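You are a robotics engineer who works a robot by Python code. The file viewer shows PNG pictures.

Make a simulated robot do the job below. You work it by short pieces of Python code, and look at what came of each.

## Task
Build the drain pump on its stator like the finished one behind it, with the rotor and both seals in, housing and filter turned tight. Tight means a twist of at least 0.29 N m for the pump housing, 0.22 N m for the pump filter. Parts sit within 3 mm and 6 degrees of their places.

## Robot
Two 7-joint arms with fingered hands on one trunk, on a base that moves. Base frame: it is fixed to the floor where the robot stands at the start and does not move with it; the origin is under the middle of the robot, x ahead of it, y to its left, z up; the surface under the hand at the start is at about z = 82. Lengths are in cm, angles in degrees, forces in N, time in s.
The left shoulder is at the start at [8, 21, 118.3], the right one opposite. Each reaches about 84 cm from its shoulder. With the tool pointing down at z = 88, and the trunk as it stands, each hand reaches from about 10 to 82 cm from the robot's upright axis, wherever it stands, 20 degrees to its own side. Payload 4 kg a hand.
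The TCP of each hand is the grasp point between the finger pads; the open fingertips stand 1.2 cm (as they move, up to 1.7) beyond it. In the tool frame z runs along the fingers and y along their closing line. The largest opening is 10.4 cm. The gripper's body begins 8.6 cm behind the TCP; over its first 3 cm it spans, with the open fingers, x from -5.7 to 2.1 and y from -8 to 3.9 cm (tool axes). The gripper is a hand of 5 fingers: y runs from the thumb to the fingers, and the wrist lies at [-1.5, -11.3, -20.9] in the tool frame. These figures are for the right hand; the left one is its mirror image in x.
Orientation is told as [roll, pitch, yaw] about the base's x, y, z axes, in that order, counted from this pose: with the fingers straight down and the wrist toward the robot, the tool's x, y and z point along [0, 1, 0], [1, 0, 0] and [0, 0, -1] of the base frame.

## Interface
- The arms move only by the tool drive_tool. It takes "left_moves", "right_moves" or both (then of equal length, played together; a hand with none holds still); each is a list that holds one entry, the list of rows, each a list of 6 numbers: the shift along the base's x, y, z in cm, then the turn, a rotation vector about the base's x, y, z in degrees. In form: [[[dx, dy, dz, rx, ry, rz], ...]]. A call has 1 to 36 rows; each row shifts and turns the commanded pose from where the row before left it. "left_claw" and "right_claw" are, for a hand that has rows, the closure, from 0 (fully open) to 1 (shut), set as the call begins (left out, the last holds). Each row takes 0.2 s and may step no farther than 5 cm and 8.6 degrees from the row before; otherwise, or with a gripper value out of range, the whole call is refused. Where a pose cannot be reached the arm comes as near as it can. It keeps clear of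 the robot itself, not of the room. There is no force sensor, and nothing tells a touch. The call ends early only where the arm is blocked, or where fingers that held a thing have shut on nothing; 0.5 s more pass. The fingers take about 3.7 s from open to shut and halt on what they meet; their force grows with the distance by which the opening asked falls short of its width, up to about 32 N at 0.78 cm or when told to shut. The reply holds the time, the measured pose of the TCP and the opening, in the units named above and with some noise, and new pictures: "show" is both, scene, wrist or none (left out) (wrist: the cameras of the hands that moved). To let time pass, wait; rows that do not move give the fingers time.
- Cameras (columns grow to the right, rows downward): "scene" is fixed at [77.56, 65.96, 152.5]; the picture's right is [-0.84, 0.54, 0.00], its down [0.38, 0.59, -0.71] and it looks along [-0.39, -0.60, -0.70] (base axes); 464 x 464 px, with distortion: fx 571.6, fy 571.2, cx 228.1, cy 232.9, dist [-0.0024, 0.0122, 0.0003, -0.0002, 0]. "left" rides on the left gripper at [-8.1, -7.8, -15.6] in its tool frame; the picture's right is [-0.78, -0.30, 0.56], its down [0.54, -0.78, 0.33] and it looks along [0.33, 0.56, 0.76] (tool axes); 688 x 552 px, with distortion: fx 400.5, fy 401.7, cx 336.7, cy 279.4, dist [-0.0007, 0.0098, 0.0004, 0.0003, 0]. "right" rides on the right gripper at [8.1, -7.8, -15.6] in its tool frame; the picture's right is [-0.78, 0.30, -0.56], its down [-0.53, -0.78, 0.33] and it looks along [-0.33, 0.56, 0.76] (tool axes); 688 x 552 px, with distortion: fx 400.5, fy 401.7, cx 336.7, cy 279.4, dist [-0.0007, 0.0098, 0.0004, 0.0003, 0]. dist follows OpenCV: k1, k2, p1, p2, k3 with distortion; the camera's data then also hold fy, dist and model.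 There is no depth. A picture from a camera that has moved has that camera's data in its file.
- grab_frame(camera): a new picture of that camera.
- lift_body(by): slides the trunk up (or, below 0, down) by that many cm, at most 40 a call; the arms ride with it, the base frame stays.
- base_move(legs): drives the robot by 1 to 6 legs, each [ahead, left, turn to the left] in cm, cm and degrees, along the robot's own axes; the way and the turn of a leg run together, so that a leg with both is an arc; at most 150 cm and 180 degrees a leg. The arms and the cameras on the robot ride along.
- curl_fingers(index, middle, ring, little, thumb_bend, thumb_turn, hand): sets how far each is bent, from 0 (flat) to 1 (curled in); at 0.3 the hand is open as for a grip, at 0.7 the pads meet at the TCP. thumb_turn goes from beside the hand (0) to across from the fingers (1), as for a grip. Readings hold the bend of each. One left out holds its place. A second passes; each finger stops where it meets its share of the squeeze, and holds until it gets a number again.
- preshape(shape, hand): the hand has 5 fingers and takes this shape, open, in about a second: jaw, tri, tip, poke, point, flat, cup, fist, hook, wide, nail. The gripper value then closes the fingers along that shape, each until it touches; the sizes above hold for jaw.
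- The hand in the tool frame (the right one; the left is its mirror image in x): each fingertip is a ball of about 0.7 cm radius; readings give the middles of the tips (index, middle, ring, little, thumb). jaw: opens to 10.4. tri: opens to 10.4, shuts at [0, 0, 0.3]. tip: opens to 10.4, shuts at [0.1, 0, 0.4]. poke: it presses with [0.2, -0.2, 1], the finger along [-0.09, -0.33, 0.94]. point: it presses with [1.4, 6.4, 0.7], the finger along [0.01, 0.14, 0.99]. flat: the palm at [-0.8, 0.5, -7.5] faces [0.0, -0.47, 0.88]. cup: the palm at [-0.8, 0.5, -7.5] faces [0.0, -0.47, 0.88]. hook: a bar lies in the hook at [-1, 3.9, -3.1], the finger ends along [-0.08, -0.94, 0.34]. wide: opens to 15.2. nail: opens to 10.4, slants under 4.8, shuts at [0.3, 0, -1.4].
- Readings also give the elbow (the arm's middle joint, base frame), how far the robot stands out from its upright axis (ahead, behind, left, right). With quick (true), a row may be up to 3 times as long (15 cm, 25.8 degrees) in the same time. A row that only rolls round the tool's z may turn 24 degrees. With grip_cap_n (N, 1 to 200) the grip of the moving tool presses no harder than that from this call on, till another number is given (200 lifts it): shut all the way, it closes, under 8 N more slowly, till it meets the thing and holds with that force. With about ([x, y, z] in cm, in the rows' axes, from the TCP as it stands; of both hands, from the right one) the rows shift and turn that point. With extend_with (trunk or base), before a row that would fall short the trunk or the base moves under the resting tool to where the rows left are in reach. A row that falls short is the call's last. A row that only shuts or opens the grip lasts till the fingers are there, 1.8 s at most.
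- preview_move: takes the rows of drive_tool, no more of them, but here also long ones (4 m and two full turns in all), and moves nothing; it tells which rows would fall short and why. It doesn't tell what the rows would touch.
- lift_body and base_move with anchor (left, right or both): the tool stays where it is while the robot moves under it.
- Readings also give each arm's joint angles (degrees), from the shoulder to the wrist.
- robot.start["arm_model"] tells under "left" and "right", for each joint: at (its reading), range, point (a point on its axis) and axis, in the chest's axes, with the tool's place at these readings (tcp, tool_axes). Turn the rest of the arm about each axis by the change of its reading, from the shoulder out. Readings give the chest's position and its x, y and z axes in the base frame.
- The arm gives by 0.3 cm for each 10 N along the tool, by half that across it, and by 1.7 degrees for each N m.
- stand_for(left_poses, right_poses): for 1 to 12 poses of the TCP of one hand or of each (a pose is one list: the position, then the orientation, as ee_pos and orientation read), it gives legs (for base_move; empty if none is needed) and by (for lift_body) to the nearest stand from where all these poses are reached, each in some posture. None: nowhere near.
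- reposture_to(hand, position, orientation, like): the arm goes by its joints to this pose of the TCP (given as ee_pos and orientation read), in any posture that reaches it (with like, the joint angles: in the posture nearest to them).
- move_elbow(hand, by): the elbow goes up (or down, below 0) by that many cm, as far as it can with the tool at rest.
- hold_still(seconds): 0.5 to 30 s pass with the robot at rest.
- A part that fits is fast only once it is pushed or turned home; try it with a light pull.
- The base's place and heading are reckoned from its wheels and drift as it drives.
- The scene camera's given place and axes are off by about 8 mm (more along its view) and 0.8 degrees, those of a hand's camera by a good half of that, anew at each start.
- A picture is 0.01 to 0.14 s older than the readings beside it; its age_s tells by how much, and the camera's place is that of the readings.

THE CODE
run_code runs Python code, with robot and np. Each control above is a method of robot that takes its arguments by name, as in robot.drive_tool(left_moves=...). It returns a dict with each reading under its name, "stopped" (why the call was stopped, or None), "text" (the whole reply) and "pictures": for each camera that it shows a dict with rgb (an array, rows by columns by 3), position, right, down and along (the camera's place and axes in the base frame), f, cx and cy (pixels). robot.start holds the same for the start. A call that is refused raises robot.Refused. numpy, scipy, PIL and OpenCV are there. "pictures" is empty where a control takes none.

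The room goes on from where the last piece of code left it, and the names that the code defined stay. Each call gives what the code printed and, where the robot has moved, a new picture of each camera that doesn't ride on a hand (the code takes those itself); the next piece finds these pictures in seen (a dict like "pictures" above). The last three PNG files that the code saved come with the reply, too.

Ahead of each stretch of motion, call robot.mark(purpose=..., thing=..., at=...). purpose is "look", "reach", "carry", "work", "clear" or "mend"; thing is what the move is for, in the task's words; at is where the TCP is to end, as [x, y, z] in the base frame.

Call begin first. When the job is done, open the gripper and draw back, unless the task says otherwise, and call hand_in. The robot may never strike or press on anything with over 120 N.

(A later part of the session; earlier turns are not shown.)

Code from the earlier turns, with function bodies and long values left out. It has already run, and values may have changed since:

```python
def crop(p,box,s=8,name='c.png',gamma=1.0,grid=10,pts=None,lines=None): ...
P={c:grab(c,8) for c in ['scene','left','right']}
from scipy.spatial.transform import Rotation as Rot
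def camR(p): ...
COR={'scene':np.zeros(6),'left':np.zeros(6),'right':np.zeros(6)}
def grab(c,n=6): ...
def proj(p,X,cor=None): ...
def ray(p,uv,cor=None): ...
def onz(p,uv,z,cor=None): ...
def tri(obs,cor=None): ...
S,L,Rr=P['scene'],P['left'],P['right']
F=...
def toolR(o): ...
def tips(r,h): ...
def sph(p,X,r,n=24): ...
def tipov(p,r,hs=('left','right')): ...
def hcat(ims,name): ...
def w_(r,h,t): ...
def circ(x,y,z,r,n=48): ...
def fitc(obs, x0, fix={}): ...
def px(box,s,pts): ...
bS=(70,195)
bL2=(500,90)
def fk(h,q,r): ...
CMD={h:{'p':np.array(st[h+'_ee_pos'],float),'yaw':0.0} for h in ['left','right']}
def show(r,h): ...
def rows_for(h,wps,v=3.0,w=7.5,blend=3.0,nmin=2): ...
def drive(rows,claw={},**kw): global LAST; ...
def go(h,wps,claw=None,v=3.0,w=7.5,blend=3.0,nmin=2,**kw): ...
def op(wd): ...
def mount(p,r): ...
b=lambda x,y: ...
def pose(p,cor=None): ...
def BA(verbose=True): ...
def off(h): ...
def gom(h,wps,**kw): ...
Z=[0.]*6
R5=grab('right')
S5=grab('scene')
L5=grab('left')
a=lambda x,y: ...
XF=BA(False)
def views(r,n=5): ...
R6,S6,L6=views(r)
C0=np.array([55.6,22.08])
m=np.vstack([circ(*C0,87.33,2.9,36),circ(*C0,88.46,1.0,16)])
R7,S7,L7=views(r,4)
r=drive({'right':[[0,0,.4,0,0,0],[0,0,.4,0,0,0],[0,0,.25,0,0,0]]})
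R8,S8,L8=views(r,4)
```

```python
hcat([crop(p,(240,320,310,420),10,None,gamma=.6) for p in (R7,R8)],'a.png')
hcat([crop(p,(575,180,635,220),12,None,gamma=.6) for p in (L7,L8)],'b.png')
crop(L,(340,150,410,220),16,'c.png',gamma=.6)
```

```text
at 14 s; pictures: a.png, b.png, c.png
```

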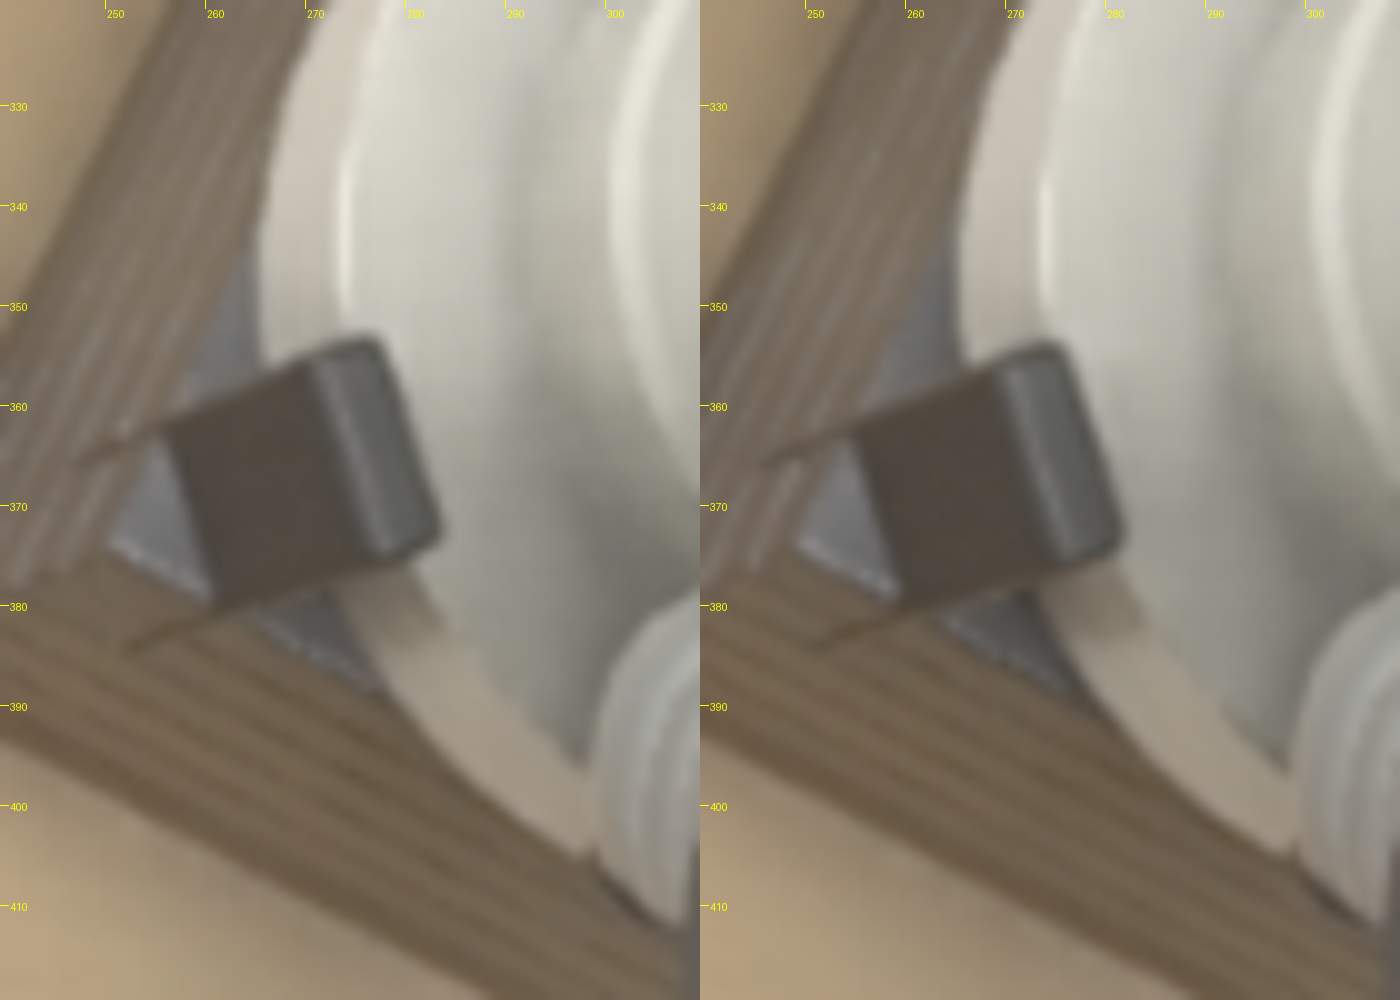

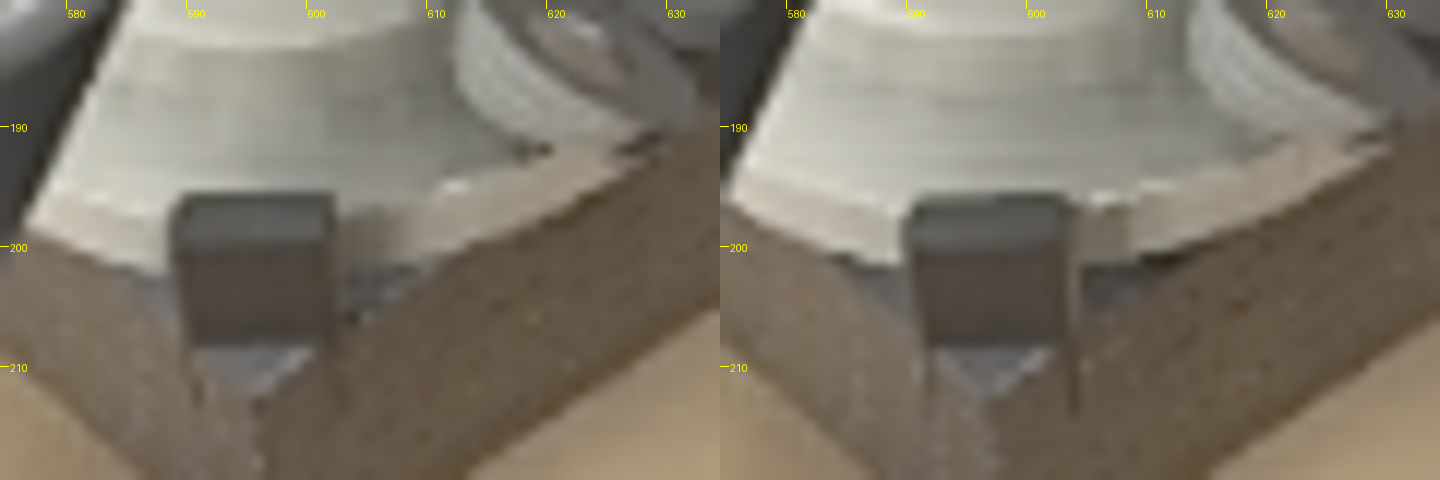

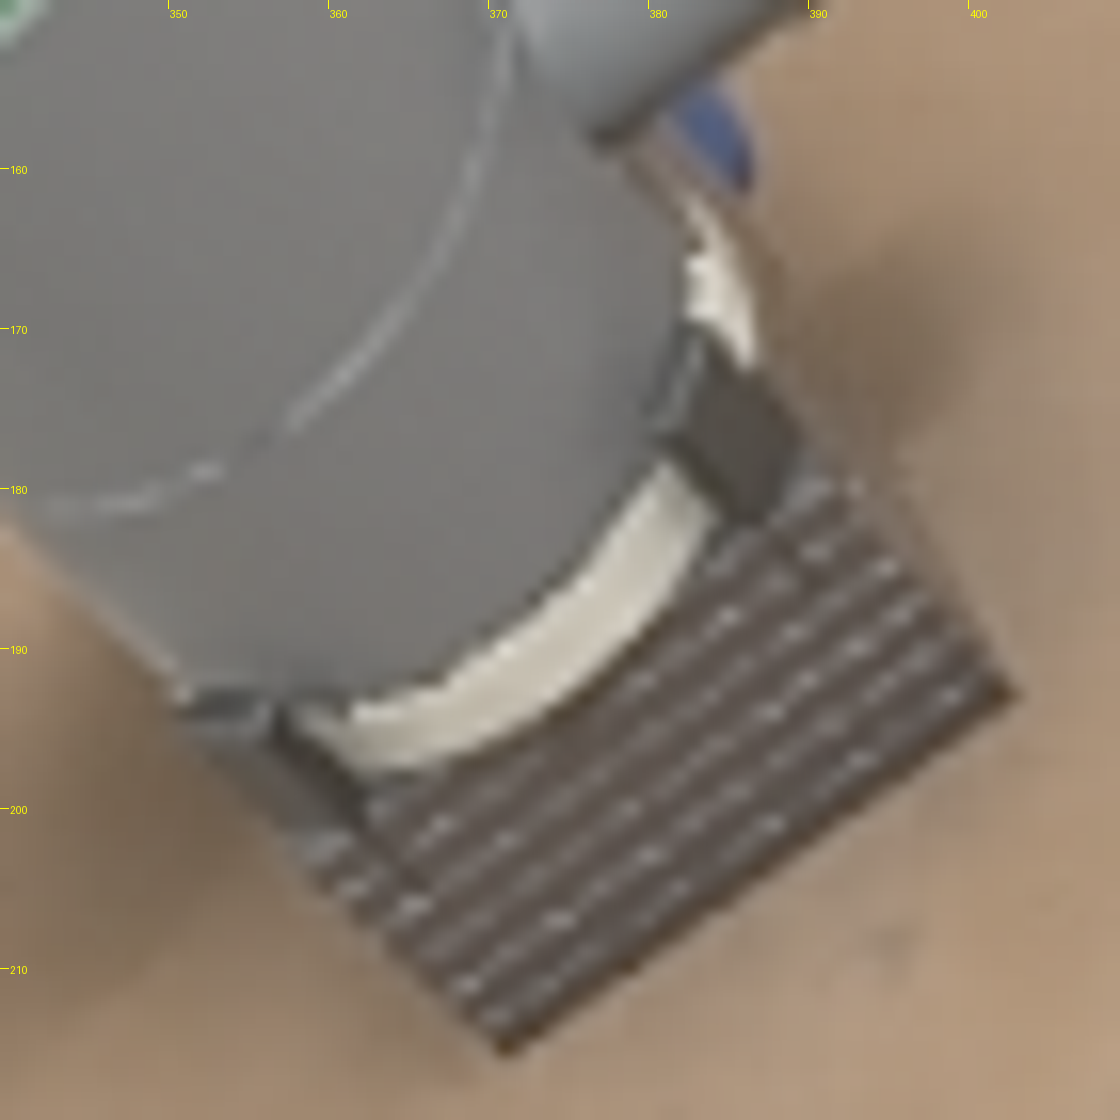

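```python
r=drive({'right':[[0,0,-.3,0,0,0]]})
robot.mark(purpose='clear',thing='rotor can',at=[55.55,22.1,92])
r=drive({'right':[[0,0,.15,0,0,0],Z]},{'right':op(4.9)})
robot.mark(purpose='reach',thing='rotor',at=[62.6,9.6,88.1])
print(XF['rot'])
r=go('right',[[55.5,22.3,93,4.6],[62.62,9.78,93,4.8],[62.62,9.78,87.9,4.8]],v=2.3,blend=2.2)
R9,S9,L9=views(r);mount(R9,r);r9=r
crop(R9,(240,240,420,440),5,'a.png',pts=np.vstack([tipov(R9,r,['right']),proj(R9,circ(62.6,9.59,87.67,1.62))]))
crop(S9,(70,230,250,360),6,'b.png',gamma=.8)
crop(L9,(530,0,688,230),5,'c.png',gamma=.8)
```

```text
t 14.7 stop None | pos [55.6, 22.11, 88.74] cmd [55.5  22.3  88.45] 4.6 ori [-0.1, -0.1, 4.8] w 3.7
   tips [[0.92, 2.69, 0.38], [-0.99, 2.9, 0.36], [-2.66, -0.49, -6.44], [-3.66, -0.44, -6.98], [0.12, -2.66, 0.31]] bend [0.55, 0.53, 1.0, 1.0, 0.56, 1.0] q [-48.0, 60.8, -1.2, 40.7, -24.9, -74.3, 44.9] chest [0.33, 0.28, 118.37]
t 15.6 stop None | pos [55.61, 22.08, 88.91] cmd [55.5 22.3 88.6] 4.6 ori [-0.2, 0.0, 4.8] w 4.88
   tips [[0.83, 3.17, 0.35], [-0.85, 3.21, 0.37], [-2.52, -0.59, -5.78], [-3.72, -0.86, -6.33], [-0.02, -3.34, 0.38]] bend [0.51, 0.51, 0.97, 0.97, 0.53, 1.0] q [-47.9, 60.8, -1.1, 40.6, -24.8, -74.5, 44.8] chest [0.32, 0.26, 118.36]
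[62.58  9.57 88.81]
t 18.6 stop None | pos [62.5, 9.57, 88.16] cmd [62.62  9.78 87.9 ] 4.8 ori [-0.2, 0.0, 4.8] w 4.94
   tips [[0.83, 3.17, 0.35], [-0.85, 3.21, 0.37], [-2.53, -0.69, -5.64], [-3.72, -0.88, -6.22], [-0.02, -3.34, 0.38]] bend [0.51, 0.51, 0.95, 0.96, 0.51, 1.0] q [-34.9, 53.9, 4.2, 52.0, -20.1, -72.4, 26.9] chest [0.34, 0.24, 118.46]
mount [  8.08  -7.78 -15.54] [[-0.7764, 0.2963, -0.5562], [-0.5349, -0.7767, 0.3328], [-0.3334, 0.5559, 0.7615]] fk [62.33  9.49 88.39]
at 19 s; pictures: scene, a.png, b.png, c.png
```

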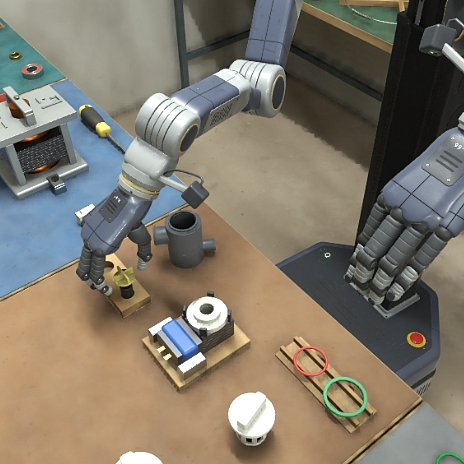

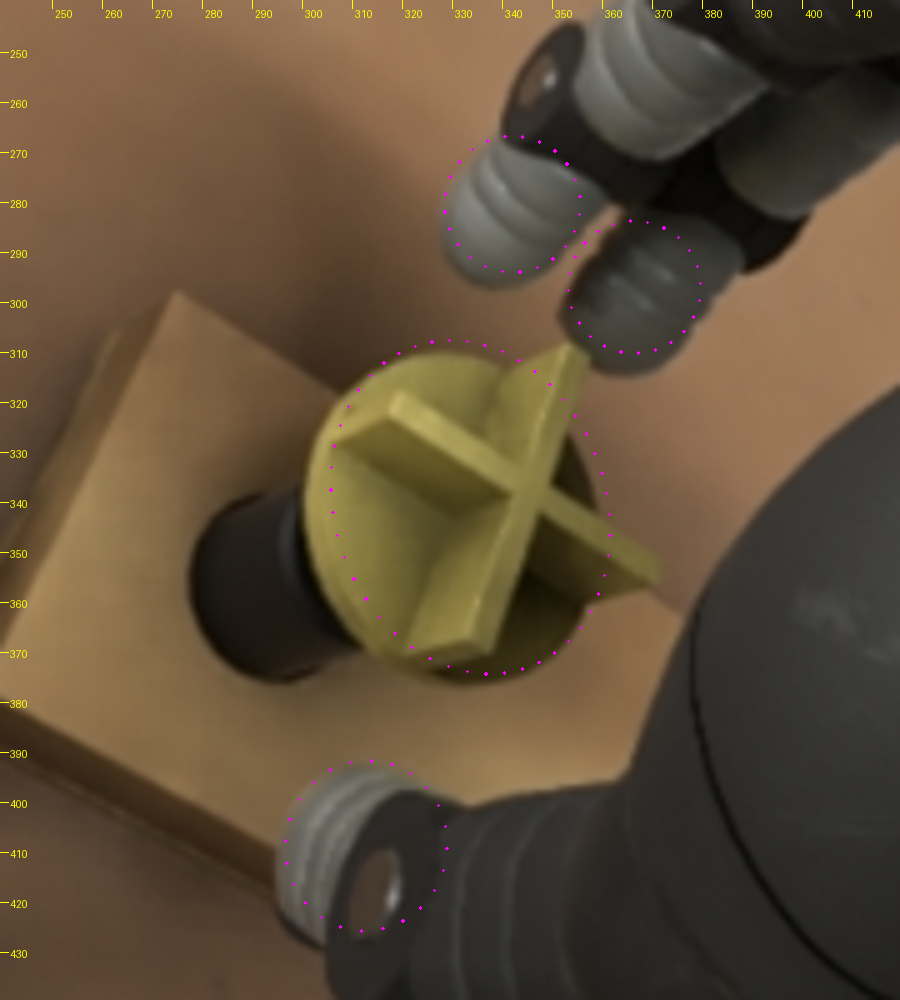

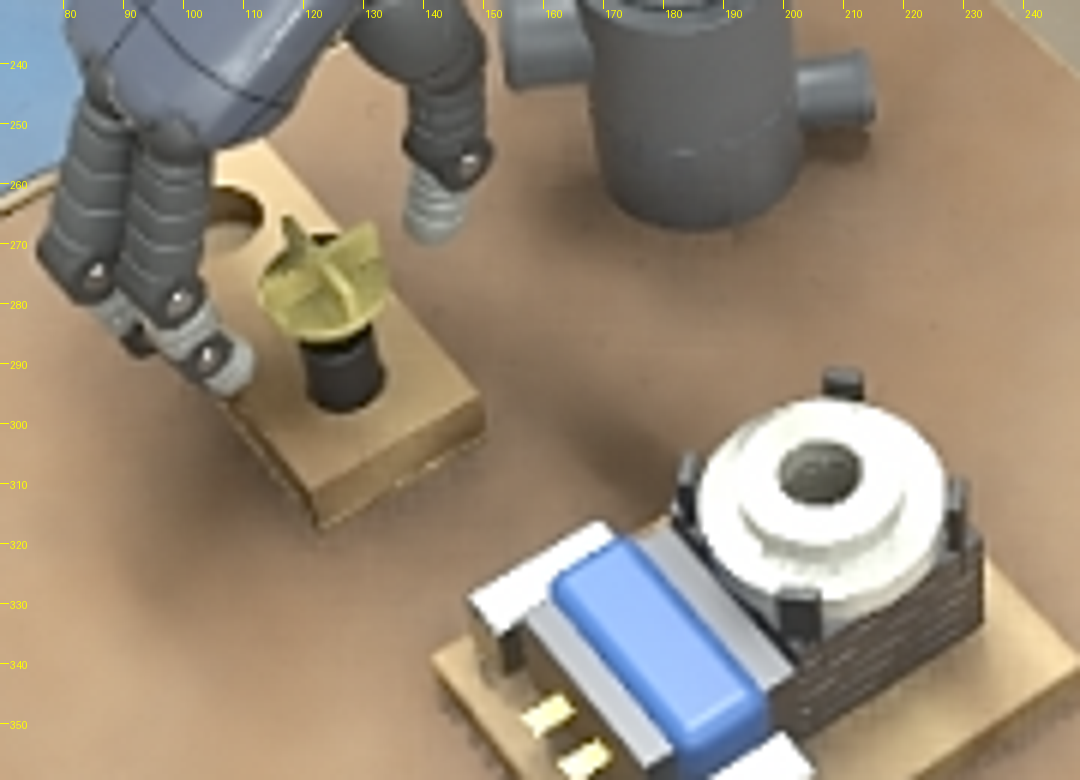

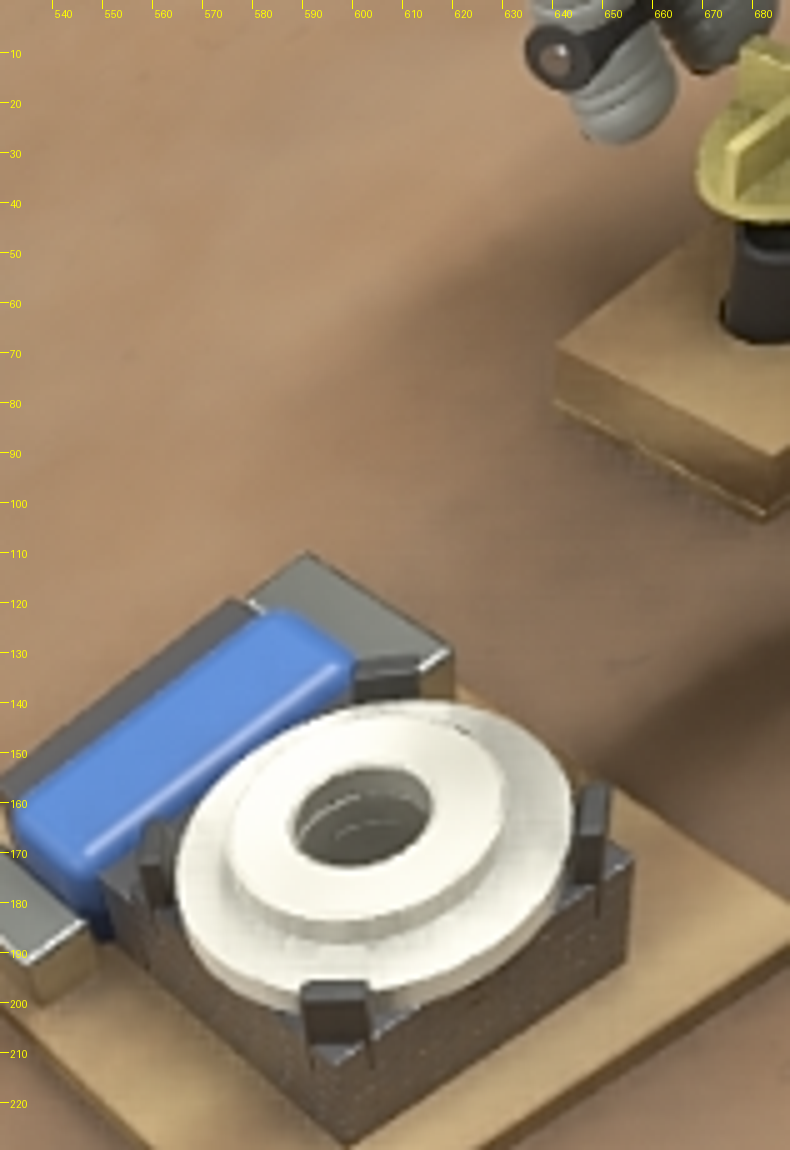

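```python
r=drive({'right':[[0.05,0.03,-.05,0,0,0],Z,Z,Z,Z]},{'right':1.0},grip_cap_n=9)
R10=grab('right',3)
if 2.3<r['right_gripper_width']<3.5:
    robot.mark(purpose='carry',thing='rotor',at=[55.6,22.1,89.8])
    c=CMD['right']; r=go('right',[list(c['p']+[0,0,7.5])+[c['yaw']]],v=1.8)
R11=grab('right');S11=grab('scene')
hcat([crop(R10,(240,240,420,440),4,None),crop(R11,(240,240,420,440),4,None)],'a.png')
crop(S11,(70,190,170,310),8,'b.png')
```

```text
t 21.1 stop None | pos [62.67, 9.65, 88.16] cmd [62.67  9.81 87.85] 4.8 ori [-0.2, 0.0, 4.8] w 2.39
   tips [[0.83, 1.99, 0.46], [-0.8, 1.8, 0.45], [-2.44, -0.54, -6.5], [-3.68, -0.59, -7.08], [0.04, -2.19, 0.34]] bend [0.6, 0.62, 1.0, 1.0, 0.59, 1.0] q [-34.9, 54.2, 4.2, 51.4, -20.2, -72.1, 27.0] chest [0.35, 0.24, 118.46]
t 22.8 stop None | pos [62.72, 9.62, 95.56] cmd [62.67  9.81 95.35] 4.8 ori [-0.2, 0.0, 4.8] w 2.47
   tips [[0.95, 1.95, 0.5], [-0.79, 1.76, 0.31], [-2.5, -0.54, -6.49], [-3.73, -0.51, -7.13], [-0.05, -2.12, 0.29]] bend [0.6, 0.63, 1.0, 1.0, 0.59, 1.0] q [-34.9, 61.0, 4.0, 54.5, -19.8, -81.6, 24.0] chest [0.35, 0.24, 118.46]
at 23 s; pictures: scene, a.png, b.png
```

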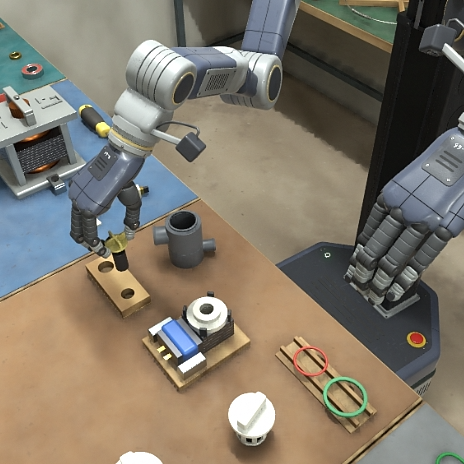

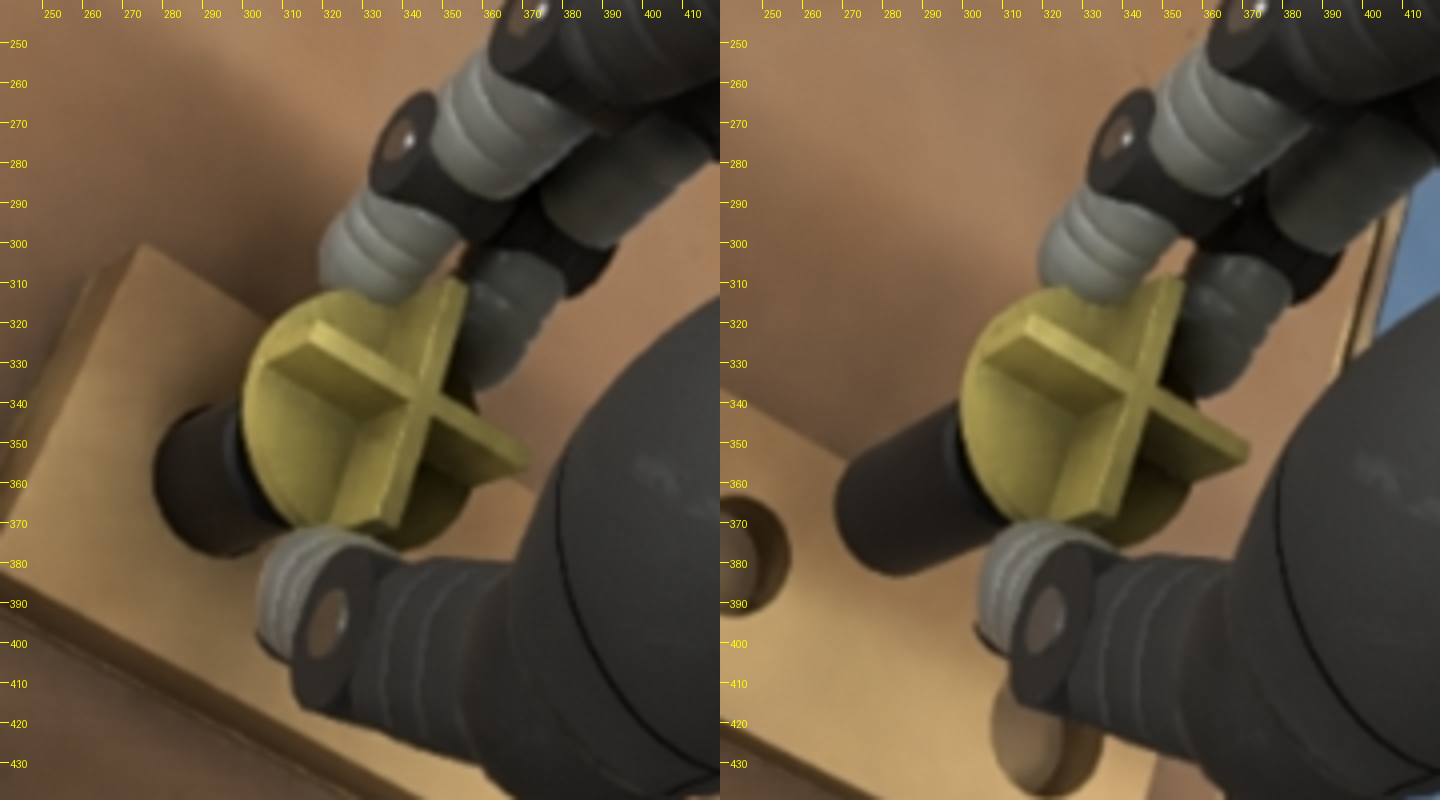

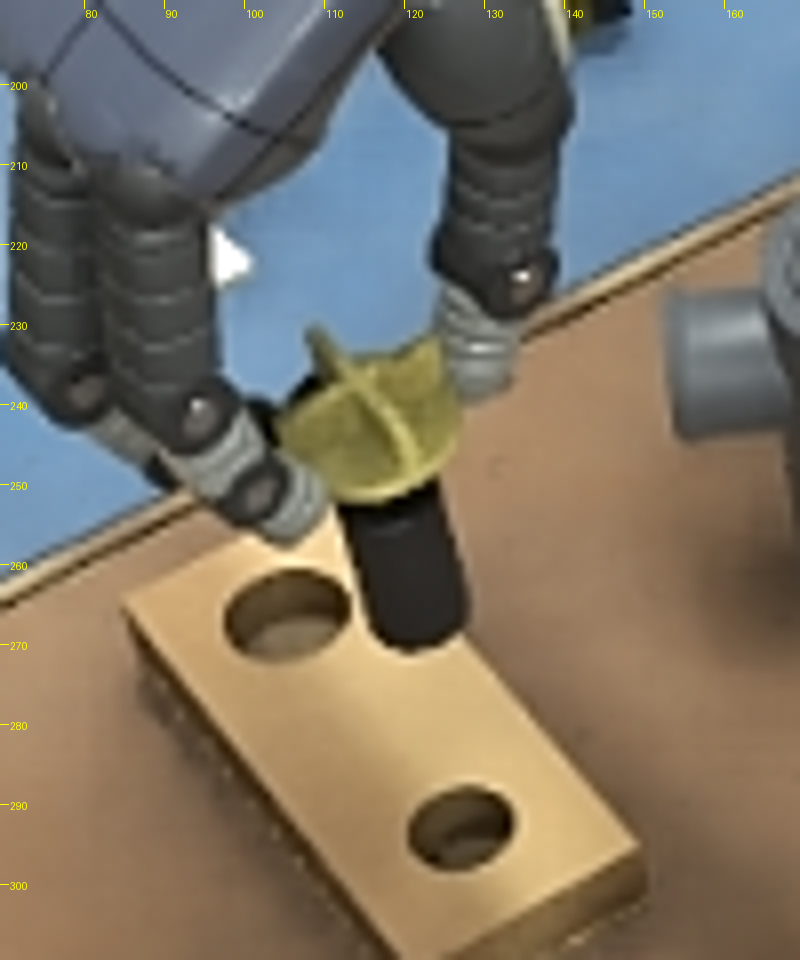

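```python
r=go('right',[[59.2,16,97,4.7],[55.6,22.27,95.0,4.6]],v=2.5,blend=6)
R12,S12,L12=views(r);mount(R12,r);r12=r;COR[id(L12)]=COR[id(L)];COR[id(L9)]=COR[id(L)]
print('can bore',fitc([(L9,px((530,0),5,[(293,828),(372,765),(433,805),(352,867)])),(S9,px((70,230),6,[(780,475),(862,470),(821,440),(821,506)]))],[55.6,22,88.6,1.]))
bo=circ(55.6,22.08,88.6,1.0,24)
crop(R12,(210,280,390,440),6,'a.png',gamma=.8,pts=proj(R12,bo))
crop(S12,(170,255,240,345),10,'b.png',gamma=.8,pts=proj(S12,bo))
crop(L12,(550,80,660,210),7,'c.png',gamma=.8,pts=proj(L12,bo))
```

```text
t 24.8 stop None | pos [55.71, 21.97, 95.39] cmd [55.6  22.27 95.  ] 4.6 ori [-0.2, 0.0, 4.8] w 2.47
   tips [[0.95, 1.95, 0.5], [-0.79, 1.76, 0.31], [-2.5, -0.54, -6.49], [-3.73, -0.51, -7.13], [-0.05, -2.12, 0.29]] bend [0.6, 0.63, 1.0, 1.0, 0.59, 1.0] q [-48.1, 66.3, -0.2, 43.1, -24.8, -81.5, 40.9] chest [0.33, 0.28, 118.46]
mount [  8.24  -7.59 -15.45] [[-0.7765, 0.2955, -0.5565], [-0.5343, -0.7769, 0.333], [-0.334, 0.5559, 0.7612]] fk [55.49 21.94 95.54]
can bore (array([55.59, 22.05, 88.42,  0.98]), np.float64(0.04))
at 25 s; pictures: scene, a.png, b.png, c.png
```

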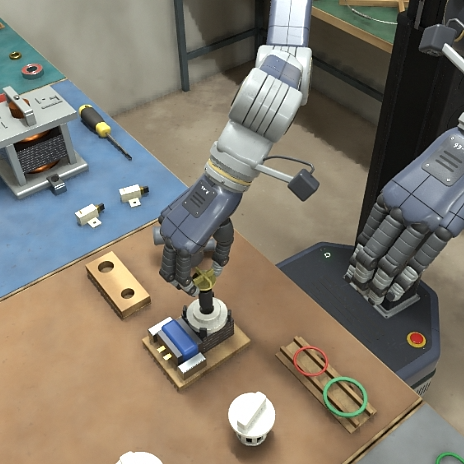

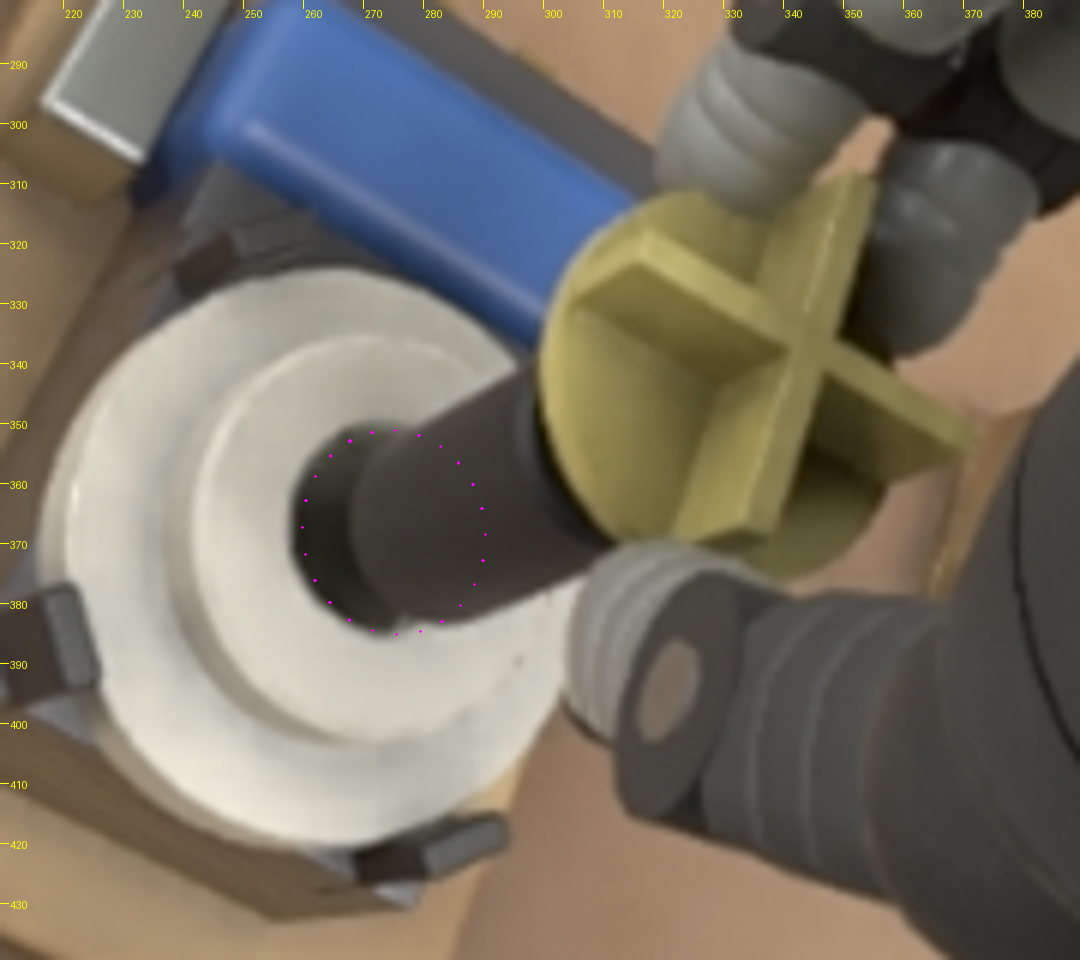

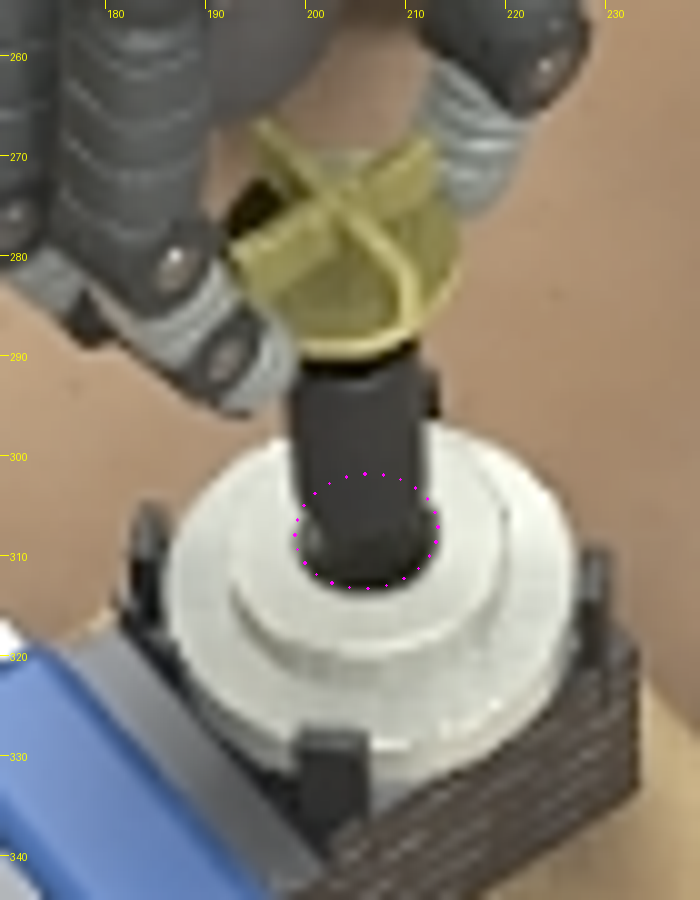

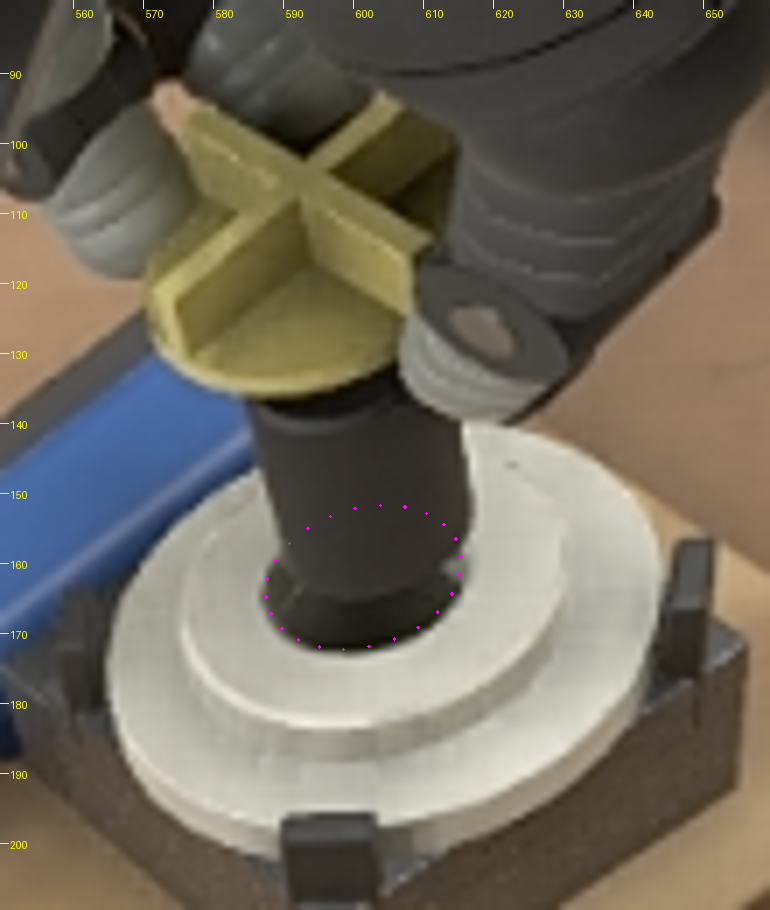

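```python
A=lambda pts:(R12,px((210,280),6,pts));B=lambda pts:(S12,px((170,255),10,pts));C=lambda pts:(L12,px((550,80),7,pts))
def anchor(p,uv,c):
    # shift a hand picture's place so that a known circle falls on its known centre
    q,e=fitc([(p,uv)],c,{2:c[2],3:c[3]}); d=np.r_[np.array(c[:2])-q[:2],0]; p['position']=p['position']+d; print('anchor',p['cam'],d,e)
cb=[55.6,22.07,88.5,1.0]
anchor(*A([(291,520),(310,455),(380,421),(315,598),(375,636)]),cb)
anchor(*B([(296,540),(320,578),(365,590),(420,570),(439,530)]),cb)
anchor(*C([(264,600),(285,638),(345,654),(420,632),(463,575)]),cb)
print(fitc([A([(352,520),(368,465),(378,590),(440,624)]),C([(283,555),(310,585),(360,595),(420,580),(465,535)]),B([(305,510),(360,548),(424,490)])],[55.6,22,89.4,.9]))
print(tri([(R12,A([(812,352)])[1][0]),(S12,B([(338,195)])[1][0]),(L12,C([(305,176)])[1][0])]))
```

```text
anchor right [ 0.   -0.13  0.  ] 0.06
anchor scene [0.03 0.03 0.  ] 0.01
anchor left [ 0.01 -0.02  0.  ] 0.02
(array([55.61, 21.88, 89.33,  0.9 ]), np.float64(0.15))
(array([55.7 , 22.21, 96.04]), [array([-0.2, -0.9]), array([-0.3, -0.4]), array([0.1, 0.8])])
at 25 s; pictures: none, as the robot has not moved
```

```python
r=go('right',[[55.59,22.42,94.5,4.6],[55.59,22.42,93.3,4.6],[55.52,22.17,91.5,4.6],[55.52,22.15,89.55,4.6]],v=0.8,blend=.3)
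R13,S13,L13=views(r,3)
hcat([crop(R13,(230,260,400,430),4,None,gamma=.8),crop(S13,(170,270,245,345),9,None,gamma=.8)],'a.png')
```

```text
t 27.1 stop None | pos [55.56, 21.89, 89.78] cmd [55.52 22.15 89.55] 4.6 ori [-0.2, -0.1, 4.8] w 2.5
   tips [[0.95, 1.95, 0.5], [-0.89, 1.73, 0.41], [-2.5, -0.54, -6.49], [-3.73, -0.51, -7.13], [-0.03, -2.15, 0.26]] bend [0.61, 0.62, 1.0, 1.0, 0.59, 1.0] q [-48.1, 61.3, -0.6, 41.7, -25.1, -75.7, 43.9] chest [0.33, 0.28, 118.46]
at 27 s; pictures: scene, a.png
```

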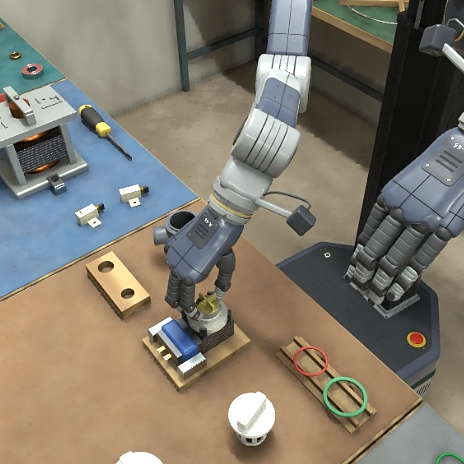

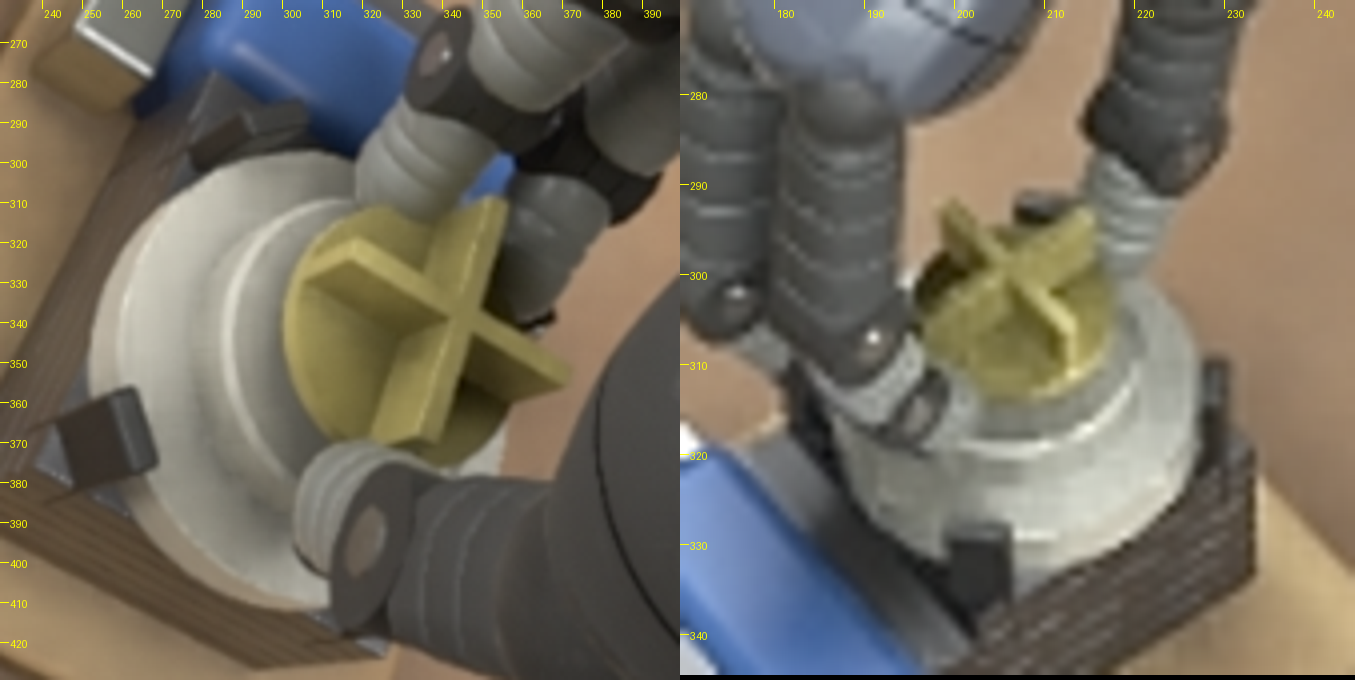

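```python
MNT={'right':(np.array([8.1,-7.76,-15.57]),np.array([[-0.776,0.297,-0.556],[-0.535,-0.7767,0.3324],[-0.3334,0.5555,0.7617]]).T),
     'left':(np.array([-8.1,-7.76,-15.57]),np.array([[-0.776,-0.297,0.556],[0.535,-0.7767,0.3324],[0.3334,0.5555,0.7617]]).T)}
def virt(h,pos,ori):
    Rt=toolR(ori); p={k:P[h][k] for k in ['f','fy','cx','cy','dist','cam']}
    p['position']=np.array(pos)+Rt@MNT[h][0]; M=Rt@MNT[h][1]; p['right'],p['down'],p['along']=M.T; return p
KEEP=[]
for pos,yaw in [((45,-24,100),35),((45,-24,100),50),((42,-20,98),40),((38,-18,98),35),((50,-24,100),60),((36,-16,97),30)]:
    p=virt('right',pos,[0,0,yaw]);KEEP.append(p)
    d=np.array(pos)-CMD['right']['p']
    pr=robot.preview_move(right_moves=[[[0,0,8,0,0,0],list(d-[0,0,8])+[0,0,yaw-4.6]]])
    print(pos,yaw,p['position'],proj(p,[[55.6,22.1,87],[55.6,22.1,100]]).ravel(),pr['text'][:200])
d=np.array([50.3,6.2,90])-CMD['left']['p']
pr=robot.preview_move(left_moves=[[list(d)+[0,0,98]]]);print(pr)
```

```text
(45, -24, 100) 35 [ 34.   -21.82 115.57] [ 109.43 -123.49  125.63 -356.22] every row is in reach
right fingertips at the last pose, as now bent (base frame): [[46.0, -22.3, 99.8], [46.9, -23.9, 99.8], [46.0, -26.5, 106.7], [46.7, -27.4, 107.3], [43.2, -25.4, 99.9]]
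(45, -24, 100) 50 [ 33.81 -24.74 115.57] [ 237.52  -54.8   292.1  -204.99] every row is in reach
right fingertips at the last pose, as now bent (base frame): [[45.5, -22.1, 99.8], [46.8, -23.4, 99.8], [46.6, -26.1, 106.7], [47.5, -26.9, 107.3], [43.6, -25.8, 99.9]]
(42, -20, 98) 40 [ 30.85 -18.78 113.57] [ 207.2   -76.07  259.67 -260.93] every row is in reach
right fingertips at the last pose, as now bent (base frame): [[42.9, -18.2, 97.8], [43.9, -19.7, 97.8], [43.2, -22.4, 104.7], [44.0, -23.3, 105.3], [40.3, -21.5, 97.9]]
(38, -18, 98) 35 [ 27.   -15.82 113.57] [ 213.62  -69.4   268.04 -249.71] every row is in reach
right fingertips at the last pose, as now bent (base frame): [[39.0, -16.3, 97.8], [39.9, -17.9, 97.8], [39.0, -20.5, 104.7], [39.7, -21.4, 105.3], [36.2, -19.4, 97.9]]
(50, -24, 100) 60 [ 39.11 -26.67 115.57] [ 264.5   -32.56  324.62 -168.92] every row is in reach
right fingertips at the last pose, as now bent (base frame): [[50.2, -22.0, 99.8], [51.6, -23.1, 99.8], [51.9, -25.8, 106.7], [52.9, -26.4, 107.3], [48.9, -26.0, 99.9]]
(36, -16, 97) 30 [ 25.23 -12.87 112.57] [ 206.04  -79.42  260.73 -275.98] every row is in reach
right fingertips at the last pose, as now bent (base frame): [[37.2, -14.4, 96.8], [37.9, -16.1, 96.8], [36.8, -18.5, 103.7], [37.4, -19.6, 104.3], [34.1, -17.2, 96.9]]
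{'stopped': None, 'text': 'left hand would fall short: row 1 (row 1: the arm would meet the other arm; short by 24.7 cm and 59.0 degrees; the last pose is in reach with the trunk moved by -5.0 cm; with extend_with the robot looks for a place from which the rows are in reach)\nleft fingertips at the last pose, as now bent (base frame): [[49.9, 11.9, 89.8], [48.2, 11.8, 89.7], [46.5, 11.6, 90.1], [45.0, 11.1, 92.0], [50.9, 0.2, 89.9]]', 'left hand would fall short': 'row 1 (row 1: the arm would meet the other arm; short by 24.7 cm and 59.0 degrees; the last pose is in reach with the trunk moved by -5.0 cm; with extend_with the robot looks for a place from which the rows are in reach)', 'left fingertips at the last pose, as now bent (base frame)': [[49.9, 11.9, 89.8], [48.2, 11.8, 89.7], [46.5, 11.6, 90.1], [45.0, 11.1, 92.0], [50.9, 0.2, 89.9]], 'pictures': {}}
at 27 s; pictures: scene
```

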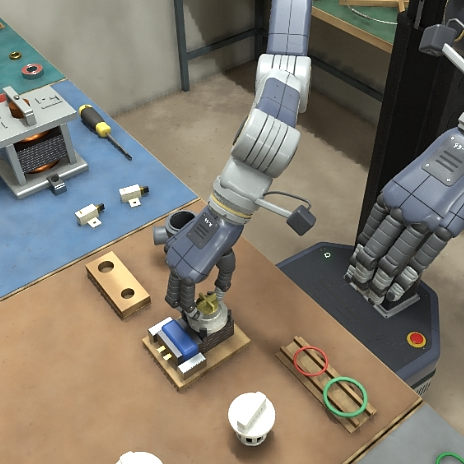

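```python
pk=[46,-20,99]; Rk=Rot.from_euler('xyz',[0,-27,42],degrees=True)
p=virt('right',pk,[0,-27,42]);KEEP.append(p);print(proj(p,[[55.6,22.1,87],[55.6,22.1,100]]))
rr=rows_for('right',[[55.52,22.15,98,4.6],pk+[4.6]],v=3.5,blend=4)
rv=(Rk*Rot.from_euler('z',4.6,degrees=True).inv()).as_rotvec(degrees=True)
wt=np.array([np.hypot(x[0],x[1]) for x in rr]);wt/=wt.sum()
for x,w in zip(rr,wt): x[3:]=[float(v) for v in rv*w]
print(XF['red'])
lr=[Z]*5+rows_for('left',[[46.42,34.38,89.5,4.6]],v=2.5)
n=max(len(rr),len(lr));rr+=[Z]*(n-len(rr));lr+=[Z]*(n-len(lr))
pr=robot.preview_move(right_moves=[rr],left_moves=[lr]);print(n,pr['text'][:300])
if 'every row' in pr['text']:
    robot.mark(purpose='clear',thing='rotor',at=pk)
    r=drive({'right':[Z]},{'right':op(4.6)})
    robot.mark(purpose='reach',thing='red seal',at=[46.4,34.4,83.8])
    r=robot.preshape(shape='tri',hand='left')
    r=drive({'right':rr,'left':lr},{'left':op(6.0)})
    R14,S14,L14=views(r);r14=r;mount(L14,r);mount(R14,r)
    crop(L14,(0,0,688,552),2,'a.png',grid=50,pts=np.vstack([tipov(L14,r,['left']),proj(L14,circ(46.42,34.38,83.25,2.4)),proj(L14,circ(46.08,41.2,83.4,2.9))]))
    crop(R14,(0,0,688,552),2,'b.png',grid=50)
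    crop(S14,(170,270,245,345),10,'c.png')
```

```text
[[105.31  84.38]
 [155.33 -28.55]]
[46.43 34.41 83.21]
17 every row is in reach
left fingertips at the last pose, as now bent (base frame): [[52.0, 34.1, 89.3], [52.0, 35.8, 89.2], [51.9, 37.6, 89.6], [51.5, 39.0, 91.5], [40.3, 33.8, 89.4]]
right fingertips at the last pose, as now bent (base frame): [[46.8, -18.2, 99.8], [47.8, -19.6, 99.7], [45.1, -24.2,
t 28.6 stop None | pos [55.51, 21.9, 89.78] cmd [55.52 22.15 89.55] 4.6 ori [-0.2, 0.0, 4.8] w 4.57
   tips [[0.88, 2.94, 0.46], [-0.85, 2.95, 0.52], [-2.52, -0.64, -5.76], [-3.72, -0.78, -6.45], [-0.02, -3.1, 0.32]] bend [0.53, 0.52, 0.97, 0.98, 0.52, 1.0] q [-48.1, 61.3, -0.5, 41.6, -25.0, -75.8, 43.9] chest [0.32, 0.28, 118.46]
t 34.1 stop None | pos [45.94, -20.15, 99.39] cmd [ 46. -20.  99.] 41.3 ori [-0.3, -26.8, 42.2] w 4.57
   tips [[0.88, 2.94, 0.46], [-0.85, 2.95, 0.52], [-2.48, -0.71, -5.55], [-3.59, -0.79, -6.2], [-0.02, -3.1, 0.32]] bend [0.53, 0.52, 0.95, 0.96, 0.52, 1.0] q [2.5, 23.6, 30.8, 116.8, 51.1, -105.6, -46.3] chest [0.21, -0.08, 118.38]
t 34.1 stop None | pos [46.24, 34.31, 89.55] cmd [46.42 34.38 89.5 ] 4.6 ori [0.0, 0.1, 4.3] w 5.99
   tips [[-0.86, 3.74, 0.43], [0.85, 3.63, 0.4], [2.48, -0.75, -5.51], [3.54, -0.78, -6.15], [-0.01, -3.74, 0.27]] bend [0.47, 0.47, 0.95, 0.96, 0.47, 1.0] q [74.8, 33.5, -60.0, 110.3, 31.5, -86.4, 4.7] chest [0.21, -0.08, 118.38]
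mount [ -8.12  -7.83 -15.49] [[-0.7768, -0.2968, 0.5554], [0.5348, -0.7766, 0.3329], [0.3325, 0.5556, 0.762]] fk [45.94 33.99 89.77]
mount [  8.11  -7.57 -15.55] [[-0.7762, 0.2953, -0.5571], [-0.5337, -0.7782, 0.3311], [-0.3358, 0.5543, 0.7616]] fk [ 45.62 -20.37  99.6 ]
at 34 s; pictures: scene, a.png, b.png, c.png
```

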